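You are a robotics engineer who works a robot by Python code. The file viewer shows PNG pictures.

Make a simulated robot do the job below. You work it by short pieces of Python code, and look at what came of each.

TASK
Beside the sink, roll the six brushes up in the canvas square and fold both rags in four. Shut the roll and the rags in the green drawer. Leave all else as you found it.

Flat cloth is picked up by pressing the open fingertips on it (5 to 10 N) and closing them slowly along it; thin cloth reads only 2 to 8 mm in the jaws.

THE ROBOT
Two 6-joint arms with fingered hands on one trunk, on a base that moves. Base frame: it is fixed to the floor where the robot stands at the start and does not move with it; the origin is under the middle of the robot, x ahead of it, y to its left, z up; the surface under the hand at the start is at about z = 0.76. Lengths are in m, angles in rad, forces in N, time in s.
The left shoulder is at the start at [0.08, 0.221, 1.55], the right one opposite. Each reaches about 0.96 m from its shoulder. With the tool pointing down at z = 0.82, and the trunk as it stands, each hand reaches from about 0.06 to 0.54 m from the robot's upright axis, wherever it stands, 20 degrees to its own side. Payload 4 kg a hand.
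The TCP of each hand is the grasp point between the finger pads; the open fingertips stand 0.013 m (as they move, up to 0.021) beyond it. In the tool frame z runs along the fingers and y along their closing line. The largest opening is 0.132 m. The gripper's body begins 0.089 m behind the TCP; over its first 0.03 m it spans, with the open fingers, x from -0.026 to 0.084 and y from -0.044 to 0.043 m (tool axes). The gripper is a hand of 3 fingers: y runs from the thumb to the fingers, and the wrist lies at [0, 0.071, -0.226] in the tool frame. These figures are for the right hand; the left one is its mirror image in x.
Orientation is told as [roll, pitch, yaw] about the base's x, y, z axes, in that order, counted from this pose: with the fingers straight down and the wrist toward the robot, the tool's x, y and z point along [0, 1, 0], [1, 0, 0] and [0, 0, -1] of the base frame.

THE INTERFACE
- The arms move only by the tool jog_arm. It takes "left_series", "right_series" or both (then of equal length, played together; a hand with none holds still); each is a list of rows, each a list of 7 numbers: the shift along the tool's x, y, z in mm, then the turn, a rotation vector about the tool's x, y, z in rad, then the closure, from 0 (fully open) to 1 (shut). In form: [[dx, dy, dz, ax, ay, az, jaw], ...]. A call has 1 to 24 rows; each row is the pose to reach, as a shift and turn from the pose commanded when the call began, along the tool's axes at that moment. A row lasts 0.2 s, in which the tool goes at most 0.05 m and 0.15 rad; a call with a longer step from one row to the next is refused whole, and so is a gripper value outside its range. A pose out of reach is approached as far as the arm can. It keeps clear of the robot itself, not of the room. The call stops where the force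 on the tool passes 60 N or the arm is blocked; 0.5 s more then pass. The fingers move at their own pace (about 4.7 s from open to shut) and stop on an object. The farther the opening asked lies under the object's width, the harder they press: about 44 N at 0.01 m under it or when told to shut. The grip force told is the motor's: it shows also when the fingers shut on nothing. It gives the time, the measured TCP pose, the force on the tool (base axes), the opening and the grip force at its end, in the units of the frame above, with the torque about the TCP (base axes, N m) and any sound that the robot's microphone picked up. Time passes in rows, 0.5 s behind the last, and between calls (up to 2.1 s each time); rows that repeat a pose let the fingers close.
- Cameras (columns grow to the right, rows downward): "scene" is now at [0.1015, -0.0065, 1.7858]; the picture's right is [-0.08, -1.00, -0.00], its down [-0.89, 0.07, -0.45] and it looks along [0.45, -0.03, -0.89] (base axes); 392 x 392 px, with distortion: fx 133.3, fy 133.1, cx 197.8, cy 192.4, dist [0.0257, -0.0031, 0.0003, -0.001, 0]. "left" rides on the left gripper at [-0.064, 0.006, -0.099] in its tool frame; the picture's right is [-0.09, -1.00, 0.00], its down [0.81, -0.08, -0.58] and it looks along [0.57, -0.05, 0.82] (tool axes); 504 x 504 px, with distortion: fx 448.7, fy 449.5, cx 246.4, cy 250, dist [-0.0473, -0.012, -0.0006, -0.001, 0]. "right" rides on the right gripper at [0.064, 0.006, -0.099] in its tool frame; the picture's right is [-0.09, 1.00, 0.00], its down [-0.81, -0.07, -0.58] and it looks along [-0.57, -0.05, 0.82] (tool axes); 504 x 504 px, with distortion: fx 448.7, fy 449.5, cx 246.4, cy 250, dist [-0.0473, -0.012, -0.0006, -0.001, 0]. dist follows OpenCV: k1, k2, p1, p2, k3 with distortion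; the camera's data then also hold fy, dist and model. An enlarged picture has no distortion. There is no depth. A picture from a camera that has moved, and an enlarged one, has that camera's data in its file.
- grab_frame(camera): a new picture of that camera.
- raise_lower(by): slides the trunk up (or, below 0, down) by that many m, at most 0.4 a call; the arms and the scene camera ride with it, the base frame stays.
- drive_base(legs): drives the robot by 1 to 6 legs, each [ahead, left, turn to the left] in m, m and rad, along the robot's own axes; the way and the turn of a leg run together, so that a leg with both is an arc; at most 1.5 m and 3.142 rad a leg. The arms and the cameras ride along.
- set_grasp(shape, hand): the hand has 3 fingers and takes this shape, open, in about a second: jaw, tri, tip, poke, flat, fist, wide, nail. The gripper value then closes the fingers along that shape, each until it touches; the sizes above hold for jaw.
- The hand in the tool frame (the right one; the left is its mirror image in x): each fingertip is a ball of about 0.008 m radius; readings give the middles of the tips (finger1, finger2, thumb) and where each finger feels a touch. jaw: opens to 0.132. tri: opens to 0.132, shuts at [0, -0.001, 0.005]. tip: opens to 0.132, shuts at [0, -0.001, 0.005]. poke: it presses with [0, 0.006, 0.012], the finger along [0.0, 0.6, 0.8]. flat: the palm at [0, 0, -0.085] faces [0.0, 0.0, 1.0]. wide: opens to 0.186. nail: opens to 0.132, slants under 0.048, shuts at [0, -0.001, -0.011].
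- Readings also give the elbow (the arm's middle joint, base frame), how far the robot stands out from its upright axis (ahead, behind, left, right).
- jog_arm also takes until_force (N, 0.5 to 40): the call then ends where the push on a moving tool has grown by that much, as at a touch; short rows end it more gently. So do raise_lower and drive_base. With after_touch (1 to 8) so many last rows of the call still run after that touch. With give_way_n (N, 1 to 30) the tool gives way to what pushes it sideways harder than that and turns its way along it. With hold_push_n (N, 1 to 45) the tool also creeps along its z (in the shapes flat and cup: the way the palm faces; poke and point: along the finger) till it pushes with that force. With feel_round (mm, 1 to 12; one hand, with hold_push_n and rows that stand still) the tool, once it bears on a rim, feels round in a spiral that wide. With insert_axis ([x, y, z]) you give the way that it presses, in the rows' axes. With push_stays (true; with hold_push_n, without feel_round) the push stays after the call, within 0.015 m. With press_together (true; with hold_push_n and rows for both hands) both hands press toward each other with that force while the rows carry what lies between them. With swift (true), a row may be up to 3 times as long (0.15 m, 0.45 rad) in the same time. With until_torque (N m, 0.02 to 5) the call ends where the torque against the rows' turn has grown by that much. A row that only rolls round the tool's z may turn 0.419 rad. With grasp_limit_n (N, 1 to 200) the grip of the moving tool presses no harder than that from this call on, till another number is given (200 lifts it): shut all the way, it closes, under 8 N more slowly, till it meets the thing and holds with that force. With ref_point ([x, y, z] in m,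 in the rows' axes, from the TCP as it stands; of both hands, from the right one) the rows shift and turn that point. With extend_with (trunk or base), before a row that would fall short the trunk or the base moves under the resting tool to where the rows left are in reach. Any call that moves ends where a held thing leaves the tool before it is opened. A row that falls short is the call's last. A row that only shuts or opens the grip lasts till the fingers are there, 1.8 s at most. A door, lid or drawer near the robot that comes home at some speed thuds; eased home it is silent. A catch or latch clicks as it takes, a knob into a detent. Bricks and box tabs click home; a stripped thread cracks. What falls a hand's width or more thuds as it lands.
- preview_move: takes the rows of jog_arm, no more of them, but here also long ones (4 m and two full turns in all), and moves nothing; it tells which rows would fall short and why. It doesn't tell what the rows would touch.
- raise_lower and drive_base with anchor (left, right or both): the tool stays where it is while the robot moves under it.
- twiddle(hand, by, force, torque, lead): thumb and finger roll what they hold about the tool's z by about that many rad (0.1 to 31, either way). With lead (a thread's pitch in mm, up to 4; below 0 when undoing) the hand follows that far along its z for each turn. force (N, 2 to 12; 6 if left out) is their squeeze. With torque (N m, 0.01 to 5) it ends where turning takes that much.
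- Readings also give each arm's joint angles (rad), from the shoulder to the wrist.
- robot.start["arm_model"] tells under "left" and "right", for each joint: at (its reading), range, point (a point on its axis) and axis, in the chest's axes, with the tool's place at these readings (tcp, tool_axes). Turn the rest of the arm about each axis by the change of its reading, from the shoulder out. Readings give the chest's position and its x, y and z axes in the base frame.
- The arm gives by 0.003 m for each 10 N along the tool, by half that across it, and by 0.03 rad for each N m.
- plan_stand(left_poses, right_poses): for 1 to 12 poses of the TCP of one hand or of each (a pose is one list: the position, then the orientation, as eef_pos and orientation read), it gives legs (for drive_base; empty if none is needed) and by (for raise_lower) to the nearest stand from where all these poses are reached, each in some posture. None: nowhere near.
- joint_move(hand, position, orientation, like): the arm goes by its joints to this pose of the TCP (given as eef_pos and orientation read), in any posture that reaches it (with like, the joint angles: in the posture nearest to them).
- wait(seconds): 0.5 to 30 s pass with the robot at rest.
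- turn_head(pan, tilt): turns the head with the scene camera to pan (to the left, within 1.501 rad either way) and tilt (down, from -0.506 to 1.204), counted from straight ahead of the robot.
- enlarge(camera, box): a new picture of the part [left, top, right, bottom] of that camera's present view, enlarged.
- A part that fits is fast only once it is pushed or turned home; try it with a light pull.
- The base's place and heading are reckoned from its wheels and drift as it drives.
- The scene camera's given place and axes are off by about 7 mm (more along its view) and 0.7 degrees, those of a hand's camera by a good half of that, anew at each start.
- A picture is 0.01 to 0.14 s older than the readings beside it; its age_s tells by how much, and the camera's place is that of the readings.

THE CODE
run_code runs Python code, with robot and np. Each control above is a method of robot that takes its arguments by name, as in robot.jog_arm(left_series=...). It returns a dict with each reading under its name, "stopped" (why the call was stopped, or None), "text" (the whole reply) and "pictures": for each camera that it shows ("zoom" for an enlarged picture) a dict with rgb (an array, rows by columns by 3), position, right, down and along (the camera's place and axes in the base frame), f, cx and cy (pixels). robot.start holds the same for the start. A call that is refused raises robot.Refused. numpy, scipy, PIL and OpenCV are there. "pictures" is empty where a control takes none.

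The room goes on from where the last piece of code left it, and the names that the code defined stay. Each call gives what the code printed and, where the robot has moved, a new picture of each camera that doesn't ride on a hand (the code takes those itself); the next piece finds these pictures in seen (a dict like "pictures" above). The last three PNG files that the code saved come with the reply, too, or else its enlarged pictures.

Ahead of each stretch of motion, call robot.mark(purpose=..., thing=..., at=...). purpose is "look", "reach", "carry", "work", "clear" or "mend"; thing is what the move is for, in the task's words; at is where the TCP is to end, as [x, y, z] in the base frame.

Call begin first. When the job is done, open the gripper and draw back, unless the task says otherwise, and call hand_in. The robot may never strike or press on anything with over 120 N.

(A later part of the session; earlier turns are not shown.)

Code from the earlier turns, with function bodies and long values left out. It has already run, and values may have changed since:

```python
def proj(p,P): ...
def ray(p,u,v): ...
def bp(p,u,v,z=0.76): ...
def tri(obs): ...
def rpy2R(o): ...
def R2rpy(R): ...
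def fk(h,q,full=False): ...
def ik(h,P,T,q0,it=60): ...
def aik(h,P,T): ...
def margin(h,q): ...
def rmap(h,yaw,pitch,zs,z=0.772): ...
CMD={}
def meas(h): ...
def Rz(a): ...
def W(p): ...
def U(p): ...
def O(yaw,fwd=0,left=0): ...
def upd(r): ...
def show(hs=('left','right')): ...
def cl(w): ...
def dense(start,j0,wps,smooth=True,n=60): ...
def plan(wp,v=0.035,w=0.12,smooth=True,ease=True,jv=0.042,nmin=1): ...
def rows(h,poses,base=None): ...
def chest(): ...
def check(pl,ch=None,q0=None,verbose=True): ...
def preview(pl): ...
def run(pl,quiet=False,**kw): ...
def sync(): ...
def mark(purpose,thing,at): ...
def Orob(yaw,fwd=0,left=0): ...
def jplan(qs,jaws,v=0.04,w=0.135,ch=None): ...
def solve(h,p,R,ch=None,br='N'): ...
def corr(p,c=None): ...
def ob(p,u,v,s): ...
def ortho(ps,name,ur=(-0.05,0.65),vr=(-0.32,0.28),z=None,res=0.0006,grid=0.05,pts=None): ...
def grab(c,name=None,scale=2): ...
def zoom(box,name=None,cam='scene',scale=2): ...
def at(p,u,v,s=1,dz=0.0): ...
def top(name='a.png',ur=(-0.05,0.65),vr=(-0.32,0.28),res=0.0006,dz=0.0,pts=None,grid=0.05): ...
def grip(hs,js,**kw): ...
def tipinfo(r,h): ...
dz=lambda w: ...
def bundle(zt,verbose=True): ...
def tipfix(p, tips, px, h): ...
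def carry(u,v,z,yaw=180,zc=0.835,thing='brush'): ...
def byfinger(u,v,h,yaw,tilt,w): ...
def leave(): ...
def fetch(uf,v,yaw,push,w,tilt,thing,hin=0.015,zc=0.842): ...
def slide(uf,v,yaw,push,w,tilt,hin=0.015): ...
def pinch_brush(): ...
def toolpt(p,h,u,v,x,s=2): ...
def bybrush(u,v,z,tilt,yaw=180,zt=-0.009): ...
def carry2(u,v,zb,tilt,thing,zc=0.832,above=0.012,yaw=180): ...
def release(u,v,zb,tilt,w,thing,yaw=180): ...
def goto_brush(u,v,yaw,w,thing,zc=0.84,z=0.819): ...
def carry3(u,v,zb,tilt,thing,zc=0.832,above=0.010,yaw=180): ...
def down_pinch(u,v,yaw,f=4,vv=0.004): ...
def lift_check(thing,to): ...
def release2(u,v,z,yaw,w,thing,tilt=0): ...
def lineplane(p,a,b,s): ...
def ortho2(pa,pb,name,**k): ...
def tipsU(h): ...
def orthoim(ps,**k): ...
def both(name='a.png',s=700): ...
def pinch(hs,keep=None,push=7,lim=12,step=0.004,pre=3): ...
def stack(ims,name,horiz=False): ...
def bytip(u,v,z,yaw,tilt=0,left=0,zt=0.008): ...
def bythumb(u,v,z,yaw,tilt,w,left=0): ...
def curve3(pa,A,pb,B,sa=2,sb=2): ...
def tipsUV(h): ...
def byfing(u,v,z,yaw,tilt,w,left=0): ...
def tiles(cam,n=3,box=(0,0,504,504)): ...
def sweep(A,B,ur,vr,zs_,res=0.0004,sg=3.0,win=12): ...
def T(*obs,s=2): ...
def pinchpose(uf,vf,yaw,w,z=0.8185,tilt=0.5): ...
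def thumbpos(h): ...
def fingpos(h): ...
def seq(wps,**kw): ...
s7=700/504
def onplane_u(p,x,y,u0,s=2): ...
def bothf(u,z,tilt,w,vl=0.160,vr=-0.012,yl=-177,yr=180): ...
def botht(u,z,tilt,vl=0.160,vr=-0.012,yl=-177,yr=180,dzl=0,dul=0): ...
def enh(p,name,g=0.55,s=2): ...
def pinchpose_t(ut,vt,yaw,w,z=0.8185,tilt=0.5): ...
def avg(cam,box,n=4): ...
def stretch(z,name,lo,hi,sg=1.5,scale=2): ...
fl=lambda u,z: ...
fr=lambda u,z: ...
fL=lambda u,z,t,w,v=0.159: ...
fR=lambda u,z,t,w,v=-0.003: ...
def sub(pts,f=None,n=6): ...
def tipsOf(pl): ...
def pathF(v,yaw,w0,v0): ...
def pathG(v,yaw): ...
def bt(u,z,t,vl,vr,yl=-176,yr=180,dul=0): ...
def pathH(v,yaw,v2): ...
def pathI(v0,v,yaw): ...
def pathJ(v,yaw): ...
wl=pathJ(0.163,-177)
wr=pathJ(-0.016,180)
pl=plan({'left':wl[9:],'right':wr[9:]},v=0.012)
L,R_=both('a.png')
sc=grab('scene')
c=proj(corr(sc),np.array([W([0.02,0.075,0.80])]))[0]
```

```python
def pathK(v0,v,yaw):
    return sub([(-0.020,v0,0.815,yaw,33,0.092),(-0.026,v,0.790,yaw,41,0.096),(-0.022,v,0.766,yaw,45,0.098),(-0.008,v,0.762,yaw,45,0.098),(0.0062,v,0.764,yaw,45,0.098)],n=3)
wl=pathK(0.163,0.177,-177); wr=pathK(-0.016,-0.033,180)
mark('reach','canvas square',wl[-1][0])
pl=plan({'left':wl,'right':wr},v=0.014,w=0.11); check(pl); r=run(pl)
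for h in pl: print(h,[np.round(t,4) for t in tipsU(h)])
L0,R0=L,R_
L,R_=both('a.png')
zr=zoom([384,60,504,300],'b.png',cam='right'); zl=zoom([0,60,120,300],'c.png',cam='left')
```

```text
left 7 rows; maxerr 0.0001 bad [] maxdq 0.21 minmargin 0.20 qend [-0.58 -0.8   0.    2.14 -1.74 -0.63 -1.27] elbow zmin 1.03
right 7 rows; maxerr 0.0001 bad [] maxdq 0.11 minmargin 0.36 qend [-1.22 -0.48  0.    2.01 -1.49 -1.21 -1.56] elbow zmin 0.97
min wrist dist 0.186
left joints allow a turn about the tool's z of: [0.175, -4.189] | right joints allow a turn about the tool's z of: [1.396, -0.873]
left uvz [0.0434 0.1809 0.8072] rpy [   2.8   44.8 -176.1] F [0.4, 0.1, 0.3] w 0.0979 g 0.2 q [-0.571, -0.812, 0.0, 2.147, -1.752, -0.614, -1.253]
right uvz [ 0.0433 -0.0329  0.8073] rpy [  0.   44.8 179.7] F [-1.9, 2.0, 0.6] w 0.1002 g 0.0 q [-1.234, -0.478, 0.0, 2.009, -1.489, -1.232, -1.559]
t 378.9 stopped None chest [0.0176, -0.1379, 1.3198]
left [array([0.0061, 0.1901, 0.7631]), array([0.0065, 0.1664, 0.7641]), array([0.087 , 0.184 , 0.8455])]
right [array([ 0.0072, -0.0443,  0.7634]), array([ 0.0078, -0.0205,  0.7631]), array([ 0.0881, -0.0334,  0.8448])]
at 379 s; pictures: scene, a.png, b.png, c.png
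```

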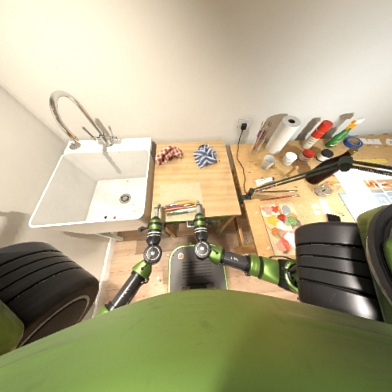

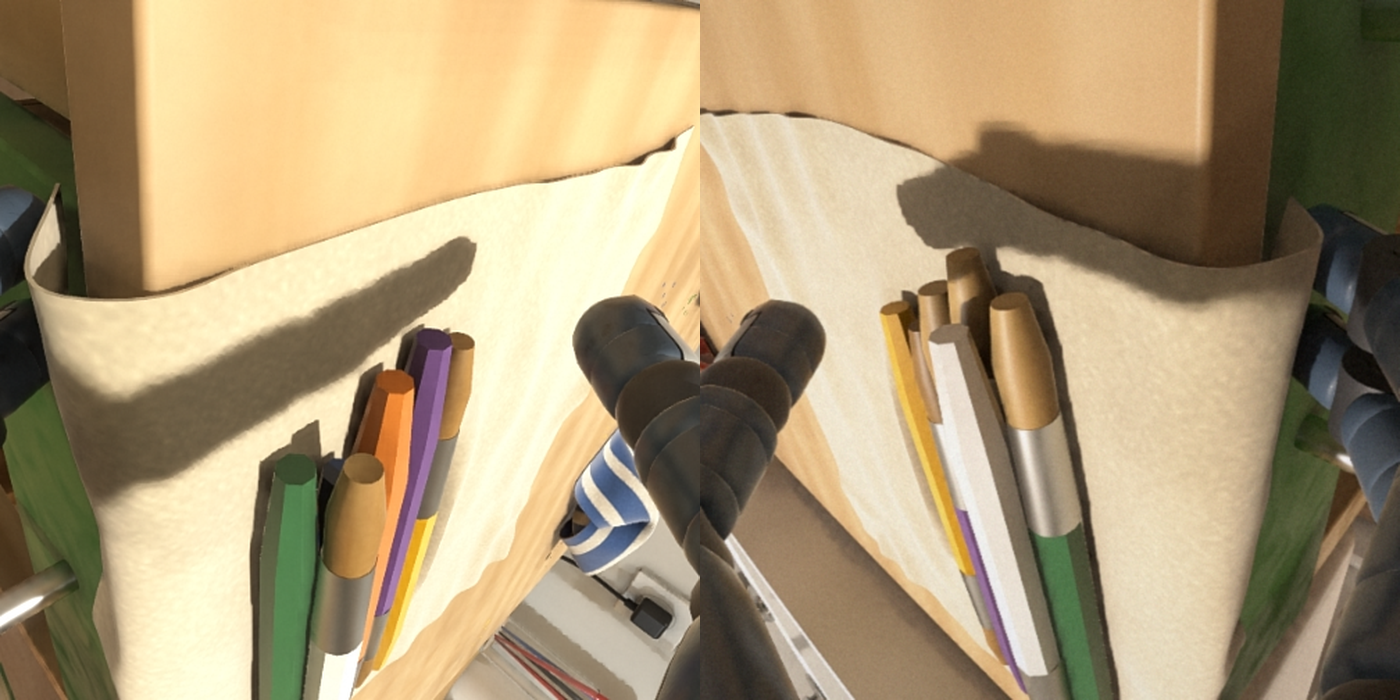

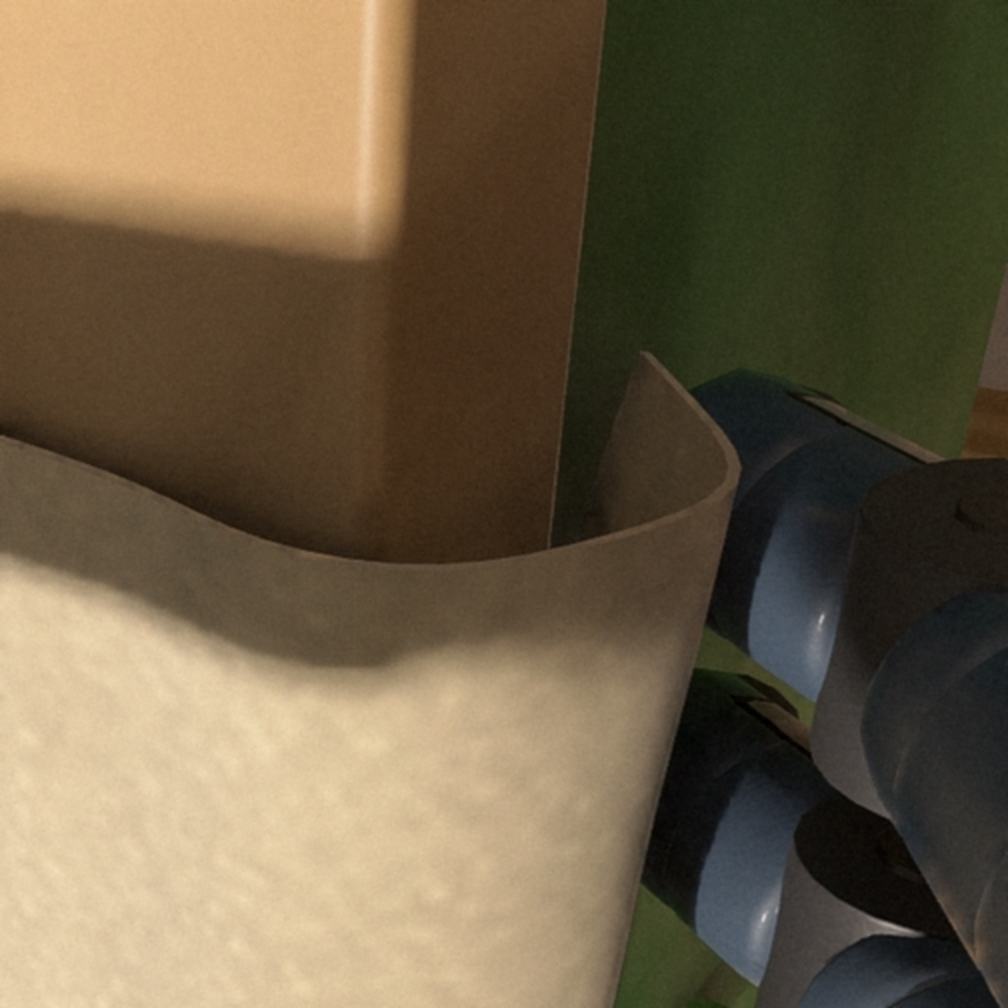

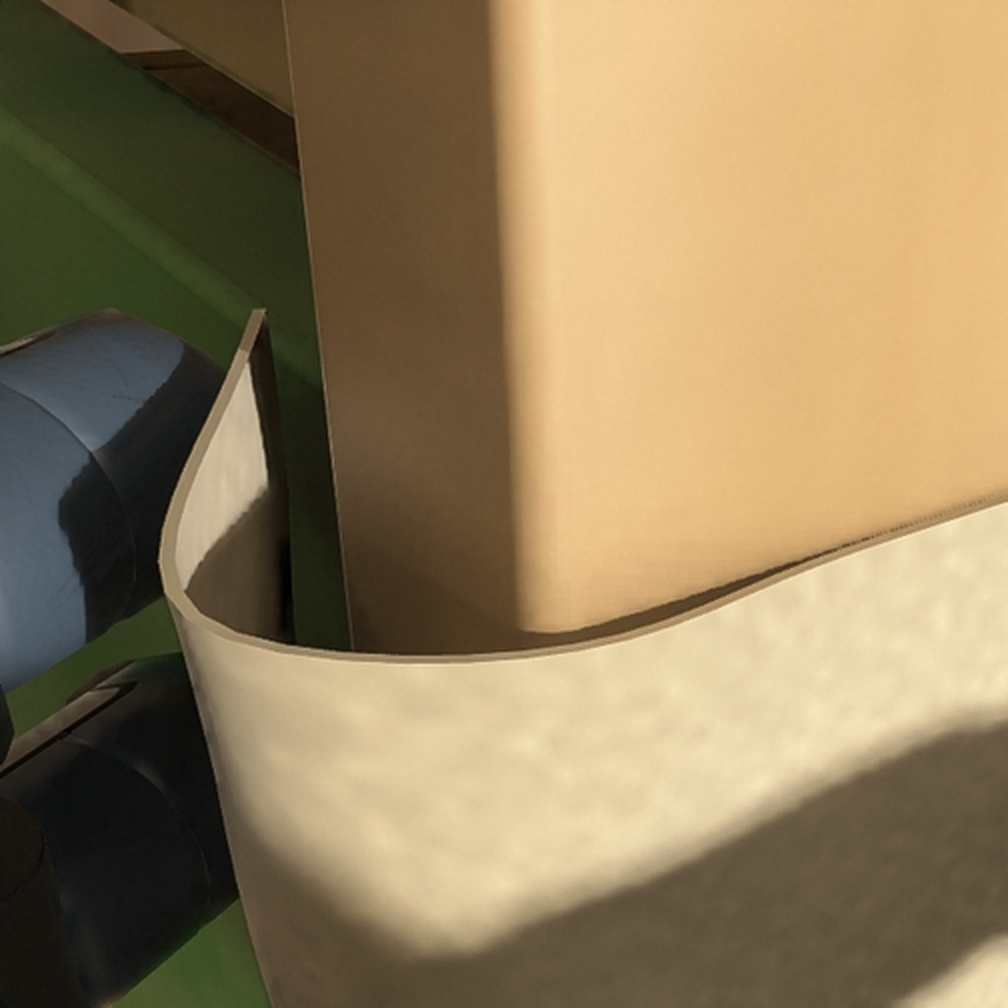

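```python
wl=sub([(0.0062,0.177,0.764,-177,45,0.098),(0.0045,0.177,0.759,-177,45,0.100),(0.0062,0.177,0.7535,-177,45,0.104)],n=2)
wr=sub([(0.0062,-0.033,0.764,180,45,0.098),(0.004,-0.033,0.759,180,45,0.100),(0.0055,-0.033,0.7535,180,45,0.104)],n=2)
mark('mend','canvas square',wl[-1][0])
pl=plan({'left':wl,'right':wr},v=0.005); check(pl); tipsOf(pl); r=run(pl)
for h in pl: print(h,[np.round(t,4) for t in tipsU(h)])
L1,R1=L,R_
L,R_=both('a.png')
zr=zoom([384,60,504,300],'b.png',cam='right'); zl=zoom([0,60,120,300],'c.png',cam='left')
```

```text
Traceback (most recent call last):
  File "code179", line 6, in sub
    for k in range(1,n+1): out.append(f(*(a+(b-a)*k/n)))
                                      ~^^^^^^^^^^^^^^^^
  File "code87", line 2, in byfing
    R=O(yaw,tilt,left); return (W([u,v,z])-R@np.array([0,w/2+0.008,0.005]),R,cl(w))
  File "code8", line 14, in O
    return Rz(TF['a'])@Rot.from_rotvec(np.radians([left,-fwd,0])).as_matrix()@rpy2R([0,0,np.radians(yaw)])
                                                                              ~~~~~^^^^^^^^^^^^^^^^^^^^^^^
  File "code5", line 10, in rpy2R
    def rpy2R(o): return Rot.from_euler('xyz',o).as_matrix()@R0
                         ~~~~~~~~~~~~~~~~~~~~~~~~~~~~~~~~~~~^~~
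ValueError: matmul: Input operand 1 does not have enough dimensions (has 0, gufunc core with signature (n?,k),(k,m?)->(n?,m?) requires 1)
at 379 s; pictures: none, as the robot has not moved
```

```python
Lp0,Rp0=L0,R0
R0=np.array([[0,1,0],[1,0,0],[0,0,-1.]]).T
import types,dis
def gl(code):
    s={i.argval for i in dis.get_instructions(code) if i.opname=='LOAD_GLOBAL'}
    for c in code.co_consts:
        if isinstance(c,types.CodeType): s|=gl(c)
    return s
used={}
for k,f in list(globals().items()):
    if isinstance(f,types.FunctionType) and f.__code__.co_filename.startswith('code'):
        for g_ in gl(f.__code__):
            if g_ in globals() and not callable(globals()[g_]) and not isinstance(globals()[g_],types.ModuleType): used.setdefault(g_,[]).append(k)
print({k:(type(globals()[k]).__name__,v[:4]) for k,v in used.items()})
show(); print(fingpos('left'),fingpos('right'),np.abs(O(180,45)-CMD['right'][1]).max())
```

```text
{'robot': ('Robot', ['zoom', 'preview', 'run', 'mark']), 'ZT': ('float', ['ortho', 'at', 'top', 'tipinfo']), 'TF': ('dict', ['ortho', 'W', 'U', 'O']), 'R0': ('ndarray', ['rpy2R', 'R2rpy']), 'AM': ('dict', ['fk', 'ik', 'aik', 'margin']), 'OFF': ('dict', ['aik']), 'S': ('dict', ['meas', 'upd', 'show', 'chest']), 'CMD': ('dict', ['plan', 'rows', 'run', 'sync']), 'JAW': ('dict', ['plan', 'run', 'jplan', 'carry']), 'LOG': ('list', ['run']), 'COR': ('dict', ['corr', 'bundle']), 'FIX': ('list', ['bundle']), 'OBS': ('dict', ['bundle']), 'CAMT': ('dict', ['tipfix'])}
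left uvz [0.0434 0.1809 0.8072] rpy [   2.8   44.8 -176.1] F [0.4, 0.1, 0.3] w 0.0979 g 0.2 q [-0.571, -0.812, 0.0, 2.147, -1.752, -0.614, -1.253]
right uvz [ 0.0433 -0.0329  0.8073] rpy [  0.   44.8 179.7] F [-1.9, 2.0, 0.6] w 0.1002 g 0.0 q [-1.234, -0.478, 0.0, 2.009, -1.489, -1.232, -1.559]
t 378.9 stopped None chest [0.0176, -0.1379, 1.3198]
[0.0062 0.177  0.764 ] [ 0.0062 -0.033   0.764 ] 1.942890293094024e-16
at 379 s; pictures: none, as the robot has not moved
```

```python
wl=sub([(0.0062,0.177,0.764,-177,45,0.098),(0.0045,0.177,0.759,-177,45,0.100),(0.0062,0.177,0.7535,-177,45,0.104)],n=2)
wr=sub([(0.0062,-0.033,0.764,180,45,0.098),(0.004,-0.033,0.759,180,45,0.100),(0.0055,-0.033,0.7535,180,45,0.104)],n=2)
mark('mend','canvas square',wl[-1][0])
pl=plan({'left':wl,'right':wr},v=0.005); check(pl); tipsOf(pl); r=run(pl)
for h in pl: print(h,[np.round(t,4) for t in tipsU(h)])
Lp1,Rp1=L,R_
L,R_=both('a.png')
zr=zoom([384,60,504,300],'b.png',cam='right'); zl=zoom([0,60,120,300],'c.png',cam='left')
```

```text
left 3 rows; maxerr 0.0001 bad [] maxdq 0.02 minmargin 0.35 qend [-0.56 -0.79  0.    2.11 -1.77 -0.61 -1.23] elbow zmin 1.03
right 3 rows; maxerr 0.0001 bad [] maxdq 0.01 minmargin 0.56 qend [-1.21 -0.48  0.    1.98 -1.5  -1.21 -1.53] elbow zmin 0.97
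min wrist dist 0.209
left [([0.0053, 0.7613], [0.086, 0.844]), ([0.0054, 0.7561], [0.089, 0.841]), ([0.0062, 0.7535], [0.091, 0.84])]
right [([0.005, 0.7613], [0.086, 0.844]), ([0.0048, 0.7561], [0.088, 0.841]), ([0.0055, 0.7535], [0.09, 0.84])]
left joints allow a turn about the tool's z of: [0.175, -4.189] | right joints allow a turn about the tool's z of: [1.396, -0.873]
left uvz [0.0448 0.1807 0.7992] rpy [   2.8   44.8 -176.1] F [0.0, 0.4, 0.4] w 0.105 g 0.1 q [-0.564, -0.801, 0.0, 2.119, -1.778, -0.611, -1.223]
right uvz [ 0.0447 -0.0322  0.7988] rpy [-1.000e-01  4.480e+01  1.797e+02] F [-1.4, 2.4, 0.9] w 0.104 g 0.0 q [-1.229, -0.471, 0.0, 1.979, -1.497, -1.223, -1.534]
t 380.0 stopped None chest [0.0175, -0.1379, 1.3198]
left [array([0.0055, 0.1901, 0.7524]), array([0.0069, 0.166 , 0.7527]), array([0.0903, 0.1829, 0.8396])]
right [array([ 0.0066, -0.0435,  0.7534]), array([ 0.0061, -0.0198,  0.7526]), array([ 0.0915, -0.0327,  0.8382])]
at 380 s; pictures: scene, a.png, b.png, c.png
```

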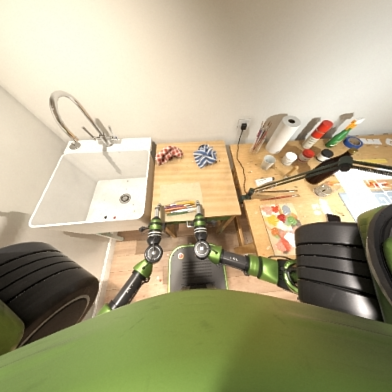

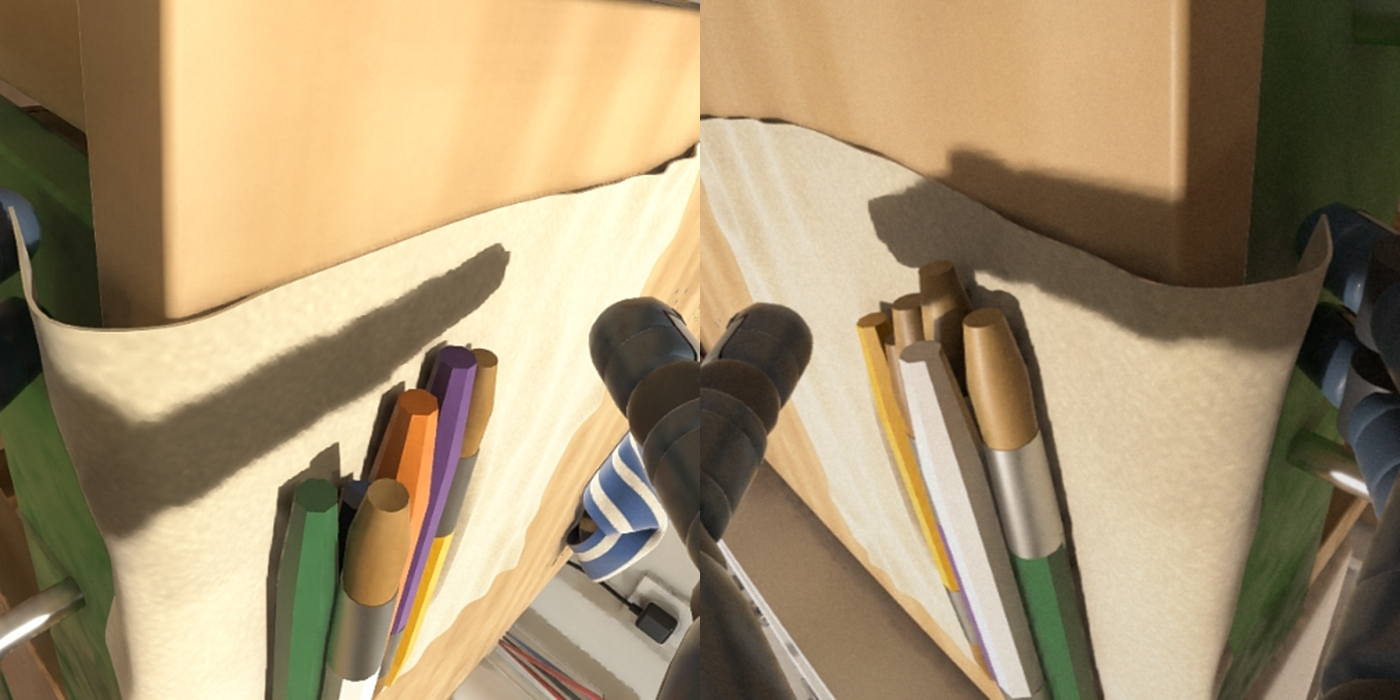

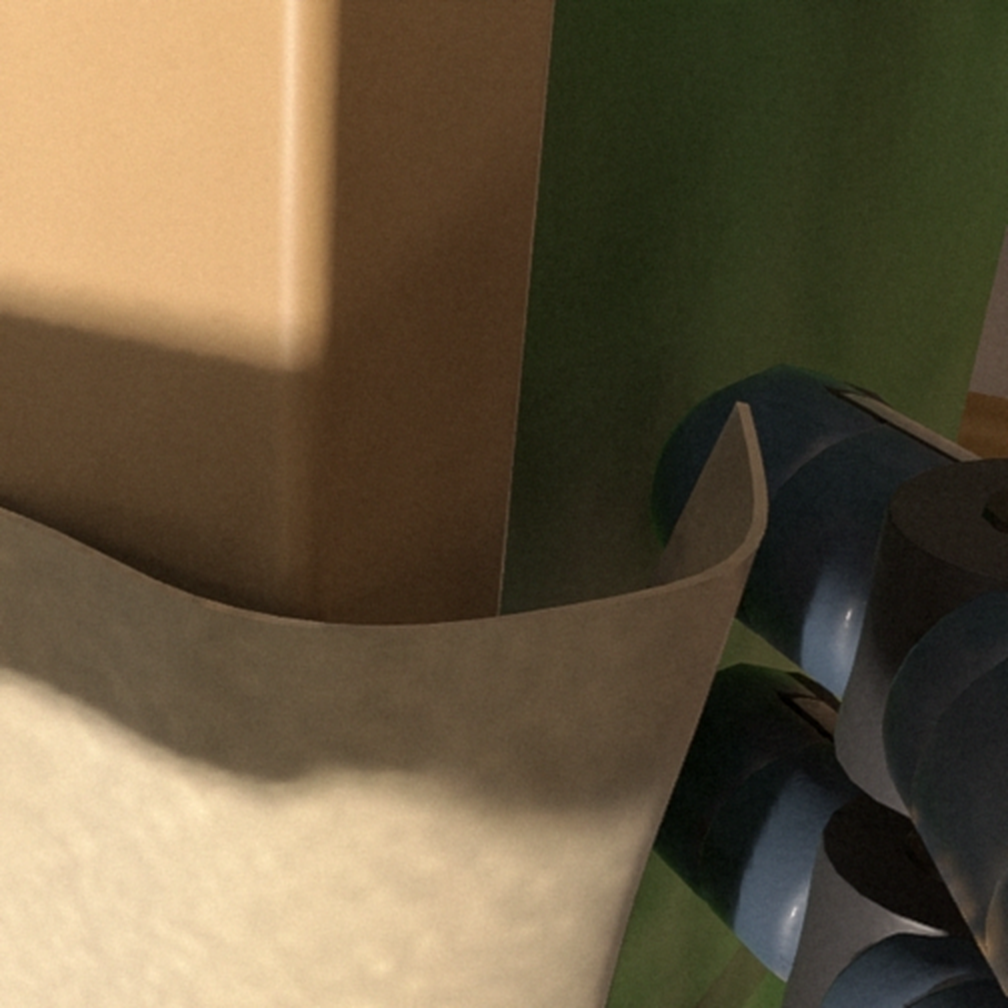

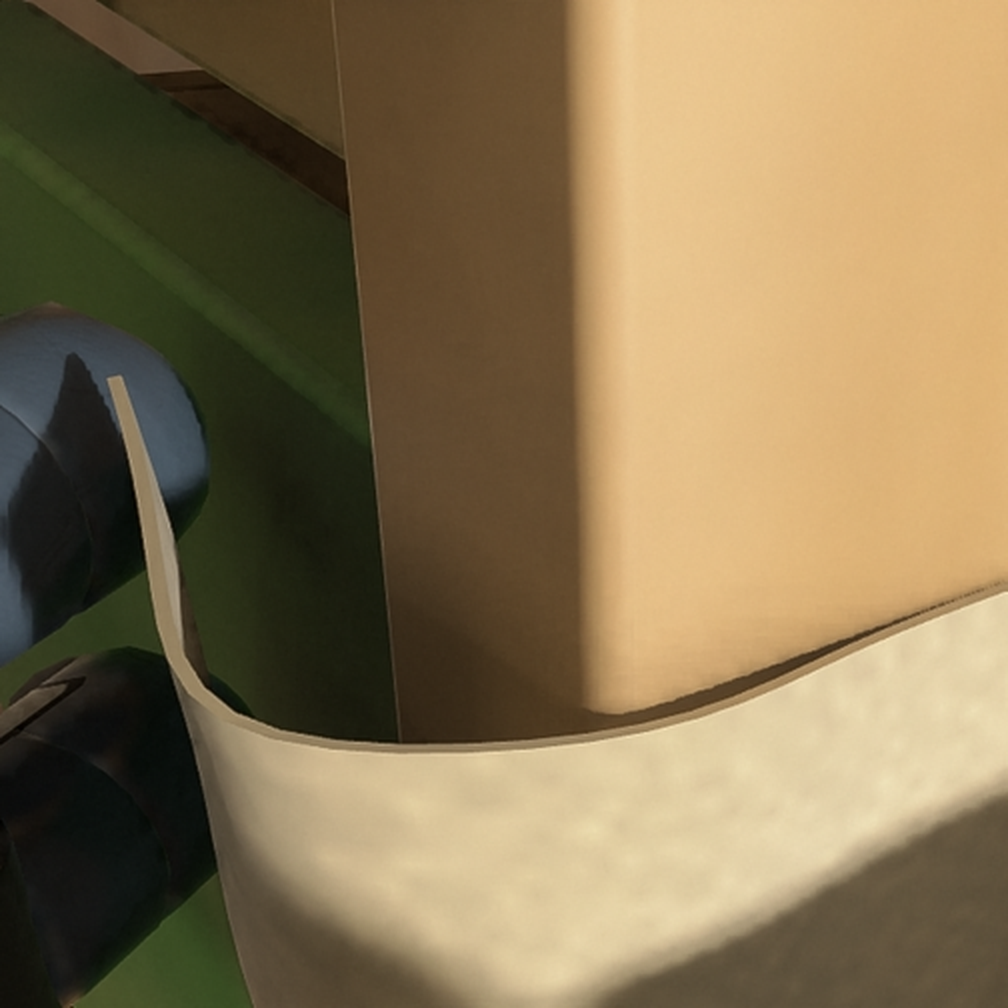

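```python
print(T((Lp0,91*2/s7,37*2/s7),(zl,116,377)), T((Rp0,572*2/s7,47*2/s7),(zr,742,403)))
for n,P_,p in [('L',zl,(116,377)),('L2',zl,(175,600)),('R',zr,(742,403)),('R2',zr,(665,560))]:
    print(n,[np.round(at(P_,*p,2,dz),4) for dz in (-0.028,-0.033,-0.038)])
```

```text
(array([0.0042, 0.1982, 0.7651]), [[-1.0, 0.2], [3.3, -1.1]]) (array([ 0.0041, -0.0536,  0.7645]), [[-0.9, -0.4], [2.3, 1.4]])
L [array([0.0015, 0.2013, 0.772 ]), array([0.0032, 0.1991, 0.767 ]), array([0.0049, 0.1968, 0.762 ])]
L2 [array([0.0026, 0.1885, 0.772 ]), array([0.0044, 0.1856, 0.767 ]), array([0.0062, 0.1826, 0.762 ])]
R [array([ 0.0015, -0.0571,  0.772 ]), array([ 0.0034, -0.0548,  0.767 ]), array([ 0.0054, -0.0525,  0.762 ])]
R2 [array([ 0.0044, -0.0464,  0.772 ]), array([ 0.0065, -0.0435,  0.767 ]), array([ 0.0086, -0.0407,  0.762 ])]
at 380 s; pictures: none, as the robot has not moved
```

```python
def pathM(v,yaw,u0):
    return [byfing(u,v,z,yaw,45,0.104) for u,z in [(u0,0.7565),(u0-0.0005,0.7595),(0.003,0.7610),(-0.001,0.7625),(-0.005,0.7645),(-0.009,0.7675),(-0.0125,0.771),(-0.015,0.775),(-0.017,0.780),(-0.017,0.785)]]
pl={'left':pathM(0.177,-177,0.0068),'right':pathM(-0.033,180,0.0062)}
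check(pl); mark('reach','canvas square',pl['left'][-1][0]); r=run(pl)
L,R_=both('a.png')
zr=zoom([304,60,504,260],'b.png',cam='right'); zl=zoom([0,60,200,260],'c.png',cam='left')
```

```text
left 10 rows; maxerr 0.0002 bad [] maxdq 0.03 minmargin 0.28 qend [-0.76 -0.87  0.    2.23 -1.65 -0.8  -1.33] elbow zmin 1.03
right 10 rows; maxerr 0.0001 bad [] maxdq 0.02 minmargin 0.48 qend [-1.32 -0.51  0.    2.09 -1.47 -1.32 -1.61] elbow zmin 0.97
min wrist dist 0.210
left joints allow a turn about the tool's z of: [0.349, -4.014] | right joints allow a turn about the tool's z of: [1.047, -1.047]
left uvz [0.0223 0.1811 0.8307] rpy [   2.8   44.8 -176.1] F [0.6, -0.2, 0.0] w 0.1053 g 0.0 q [-0.757, -0.88, 0.0, 2.234, -1.658, -0.792, -1.319]
right uvz [ 0.0216 -0.0325  0.8304] rpy [  0.   44.8 179.8] F [-1.5, 2.7, 0.2] w 0.1037 g 0.2 q [-1.339, -0.503, 0.0, 2.091, -1.473, -1.34, -1.609]
t 382.4 stopped None chest [0.0174, -0.1379, 1.3198]
at 382 s; pictures: scene, a.png, b.png, c.png
```

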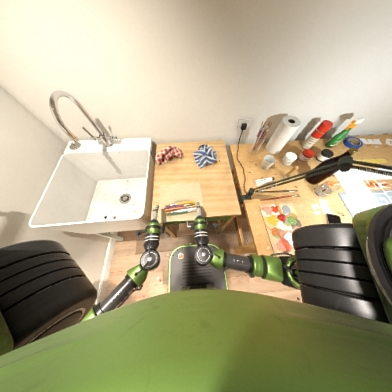

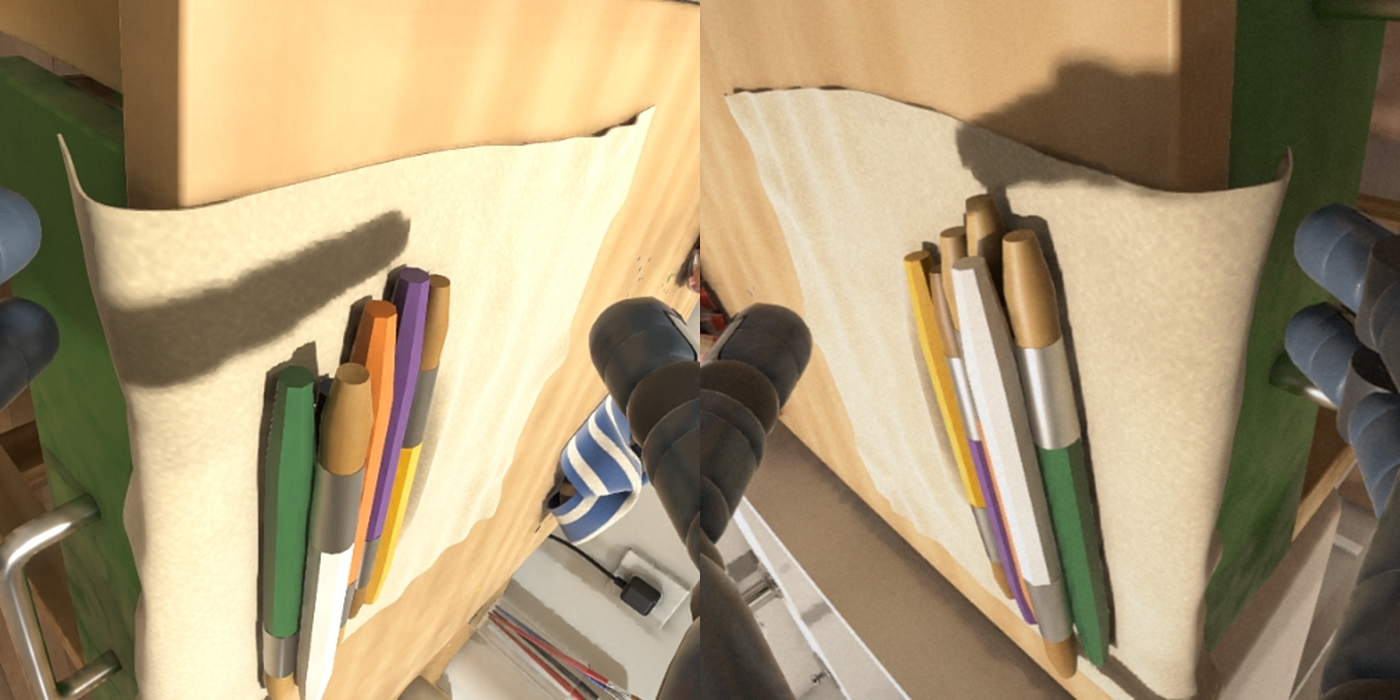

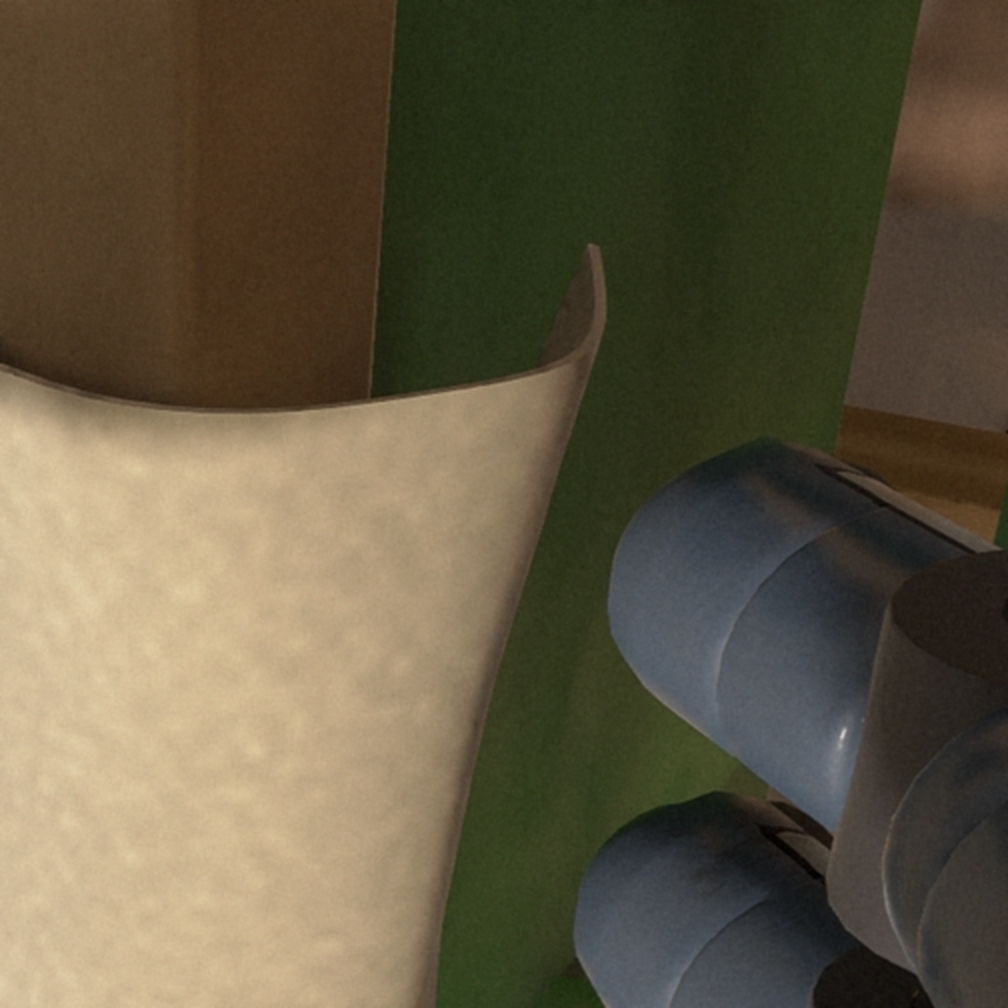

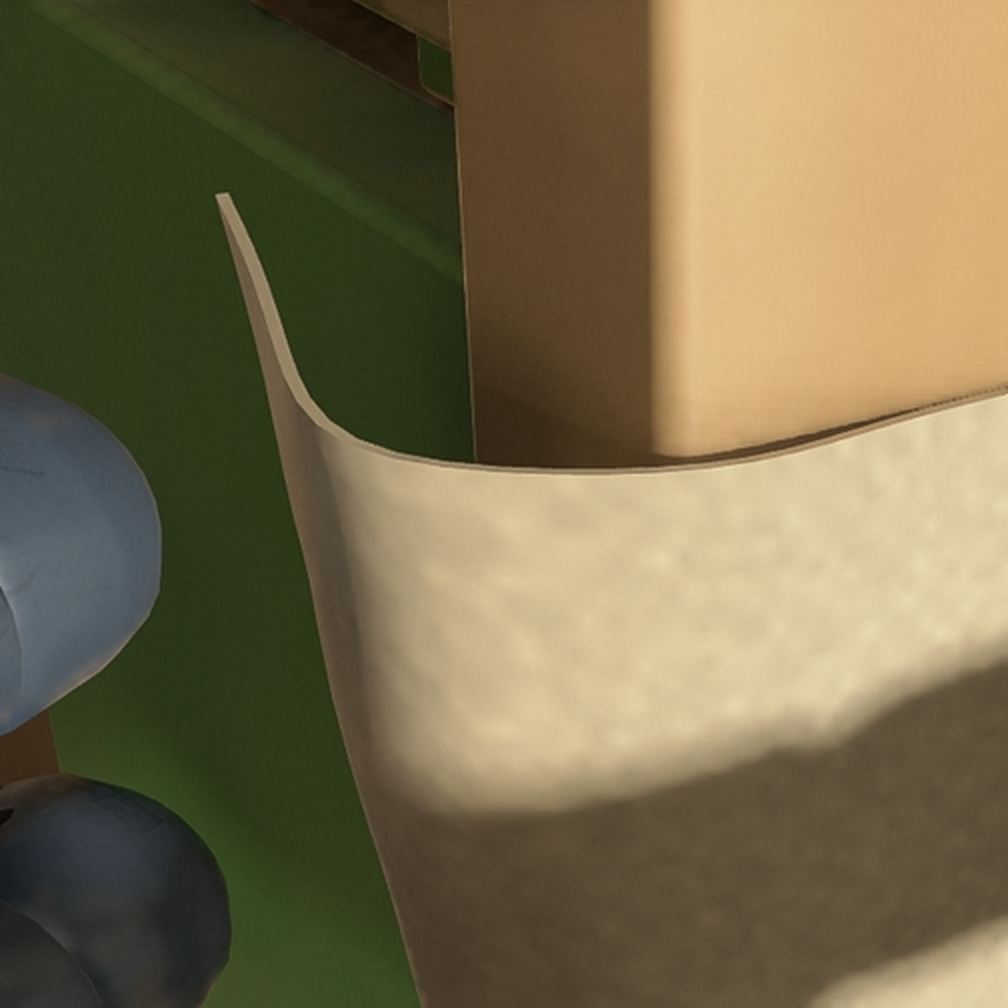

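```python
def pathN(v0,v,yaw):
    return sub([(-0.017,v0,0.785,yaw,45,0.104),(-0.016,v,0.808,yaw,36,0.096),(0.008,v,0.820,yaw,27,0.088),(0.0235,v,0.8155,yaw,24,0.085),(0.024,v,0.8085,yaw,24,0.085)],n=3)
wl=pathN(0.177,0.172,-176); wr=pathN(-0.033,-0.024,180)
mark('mend','canvas square',wl[-1][0])
pl=plan({'left':wl,'right':wr},v=0.013,w=0.1); check(pl); r=run(pl)
pl=plan({'left':[byfing(0.070,0.172,0.8086,-176,24,0.085)],'right':[byfing(0.070,-0.024,0.8086,180,24,0.085)]},v=0.006); check(pl); r=run(pl)
L,R_=both('a.png')
sc=grab('scene'); c=proj(corr(sc),np.array([W([0.12,0.075,0.80])]))[0]
z1=zoom([c[0]-32,c[1]-32,c[0]+32,c[1]+32],'c.png',scale=3)
```

```text
left 7 rows; maxerr 0.0001 bad [] maxdq 0.29 minmargin 0.17 qend [-0.33 -0.63  0.    2.36 -0.53 -0.72 -2.52] elbow zmin 0.99
right 7 rows; maxerr 0.0001 bad [] maxdq 0.13 minmargin 0.33 qend [-0.93 -0.35  0.    2.19 -0.9  -1.16 -2.14] elbow zmin 0.95
min wrist dist 0.195
left joints allow a turn about the tool's z of: [0.175, -1.745] | right joints allow a turn about the tool's z of: [1.222, -0.524]
left uvz [0.068  0.1756 0.8349] rpy [   2.    23.9 -175.7] F [0.8, 0.8, 2.9] w 0.0835 g 0.2 q [-0.319, -0.639, 0.0, 2.367, -0.522, -0.71, -2.525]
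right uvz [ 0.0679 -0.0236  0.8341] rpy [1.000e-01 2.380e+01 1.799e+02] F [-0.4, 0.6, 4.1] w 0.0838 g 0.1 q [-0.944, -0.349, 0.0, 2.199, -0.906, -1.176, -2.14]
t 384.4 stopped None chest [0.0173, -0.1382, 1.3199]
left 9 rows; maxerr 0.0001 bad [] maxdq 0.02 minmargin 0.21 qend [-0.25 -0.49  0.    2.29 -0.41 -0.74 -2.66] elbow zmin 0.97
right 9 rows; maxerr 0.0001 bad [] maxdq 0.02 minmargin 0.38 qend [-0.8  -0.27  0.    2.13 -0.81 -1.07 -2.25] elbow zmin 0.95
min wrist dist 0.195
left joints allow a turn about the tool's z of: [0.175, -1.745] | right joints allow a turn about the tool's z of: [1.396, -0.524]
left uvz [0.1144 0.1757 0.8354] rpy [   2.    23.7 -175.6] F [-0.6, 0.3, 3.5] w 0.0845 g 0.1 q [-0.244, -0.497, 0.0, 2.299, -0.394, -0.747, -2.676]
right uvz [ 0.1137 -0.0236  0.8342] rpy [  0.   23.5 179.8] F [-2.6, 2.3, 4.0] w 0.0845 g 0.0 q [-0.808, -0.265, 0.0, 2.136, -0.815, -1.093, -2.251]
t 386.8 stopped None chest [0.0174, -0.1381, 1.3198]
at 387 s; pictures: scene, a.png, c.png
```

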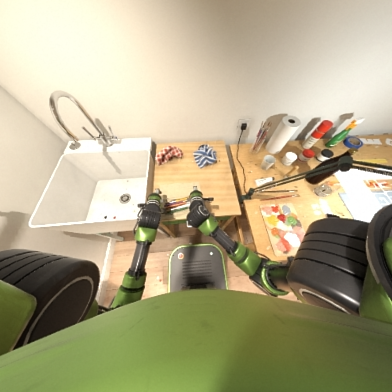

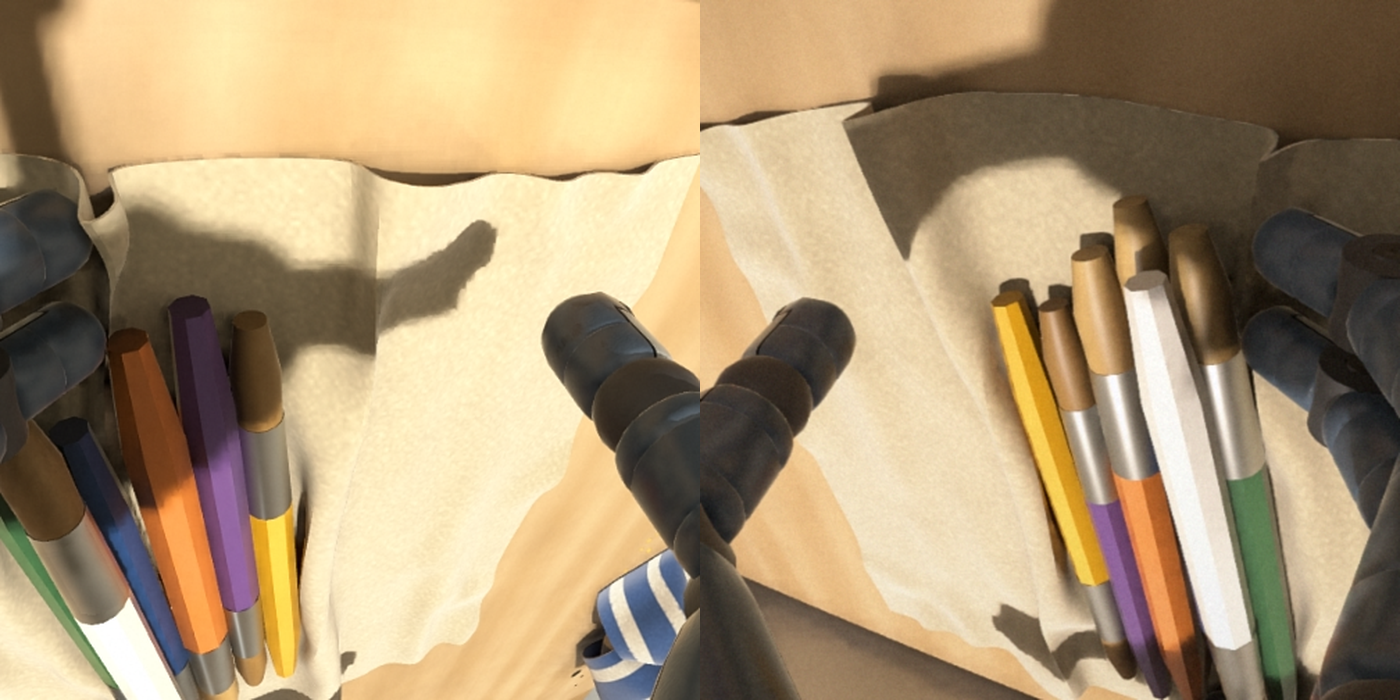

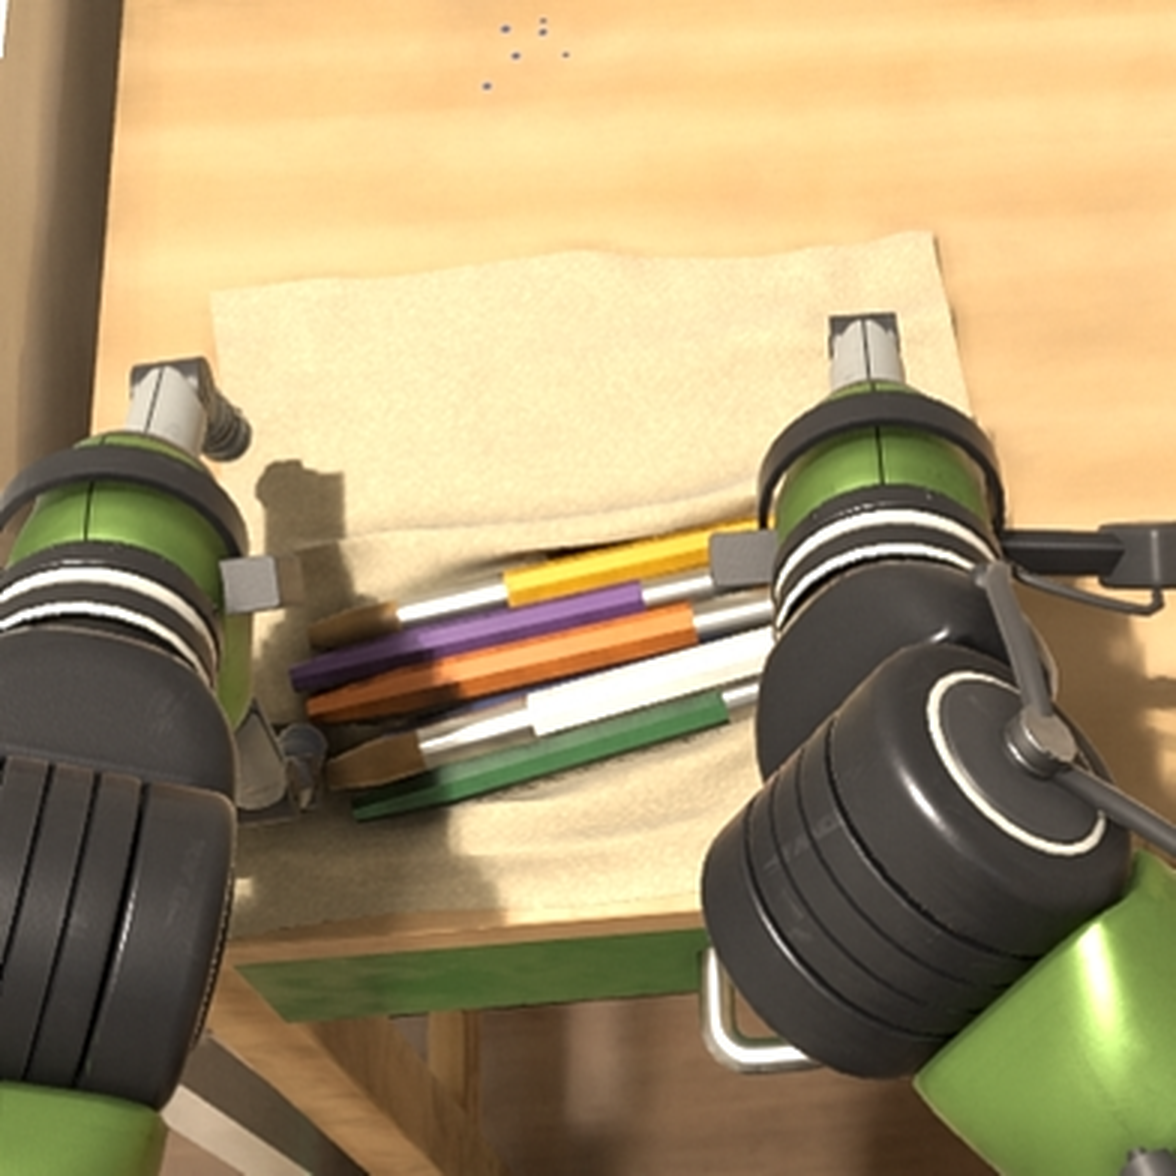

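```python
def pathO(v,yaw):
    return sub([(0.070,v,0.8086,yaw,24,0.085),(0.041,v,0.8086,yaw,24,0.085)],n=2)
mark('work','canvas square',pathO(0.172,-176)[-1][0])
r=run(plan({'left':pathO(0.172,-176),'right':pathO(-0.024,180)},v=0.005),quiet=True)
def pathP(v,yaw):
    return sub([(0.041,v,0.8086,yaw,24,0.085),(0.038,v,0.818,yaw,25,0.085),(0.0,v,0.822,yaw,30,0.09),(-0.024,v,0.812,yaw,36,0.095)],n=2)
mark('reach','canvas square',pathP(0.172,-176)[-1][0])
r=run(plan({'left':pathP(0.172,-176),'right':pathP(-0.024,180)},v=0.014))
L,R_=both('a.png')
sc=grab('scene'); c=proj(corr(sc),np.array([W([0.10,0.075,0.80])]))[0]
z1=zoom([c[0]-32,c[1]-32,c[0]+32,c[1]+32],'c.png',scale=3)
```

```text
left joints allow a turn about the tool's z of: [0.175, -1.745] | right joints allow a turn about the tool's z of: [1.222, -0.524]
left joints allow a turn about the tool's z of: [0.175, -2.094] | right joints allow a turn about the tool's z of: [1.047, -0.873]
left uvz [0.0177 0.1762 0.8489] rpy [   3.1   35.9 -175. ] F [0.3, 0.5, 0.0] w 0.0954 g 0.1 q [-0.677, -0.873, 0.0, 2.381, -1.274, -0.738, -1.705]
right uvz [ 0.0185 -0.0236  0.8486] rpy [1.000e-01 3.590e+01 1.798e+02] F [-0.9, 2.0, 0.6] w 0.095 g 0.0 q [-1.272, -0.468, 0.0, 2.213, -1.267, -1.33, -1.82]
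t 390.8 stopped None chest [0.0174, -0.138, 1.3198]
at 391 s; pictures: scene, a.png, c.png
```

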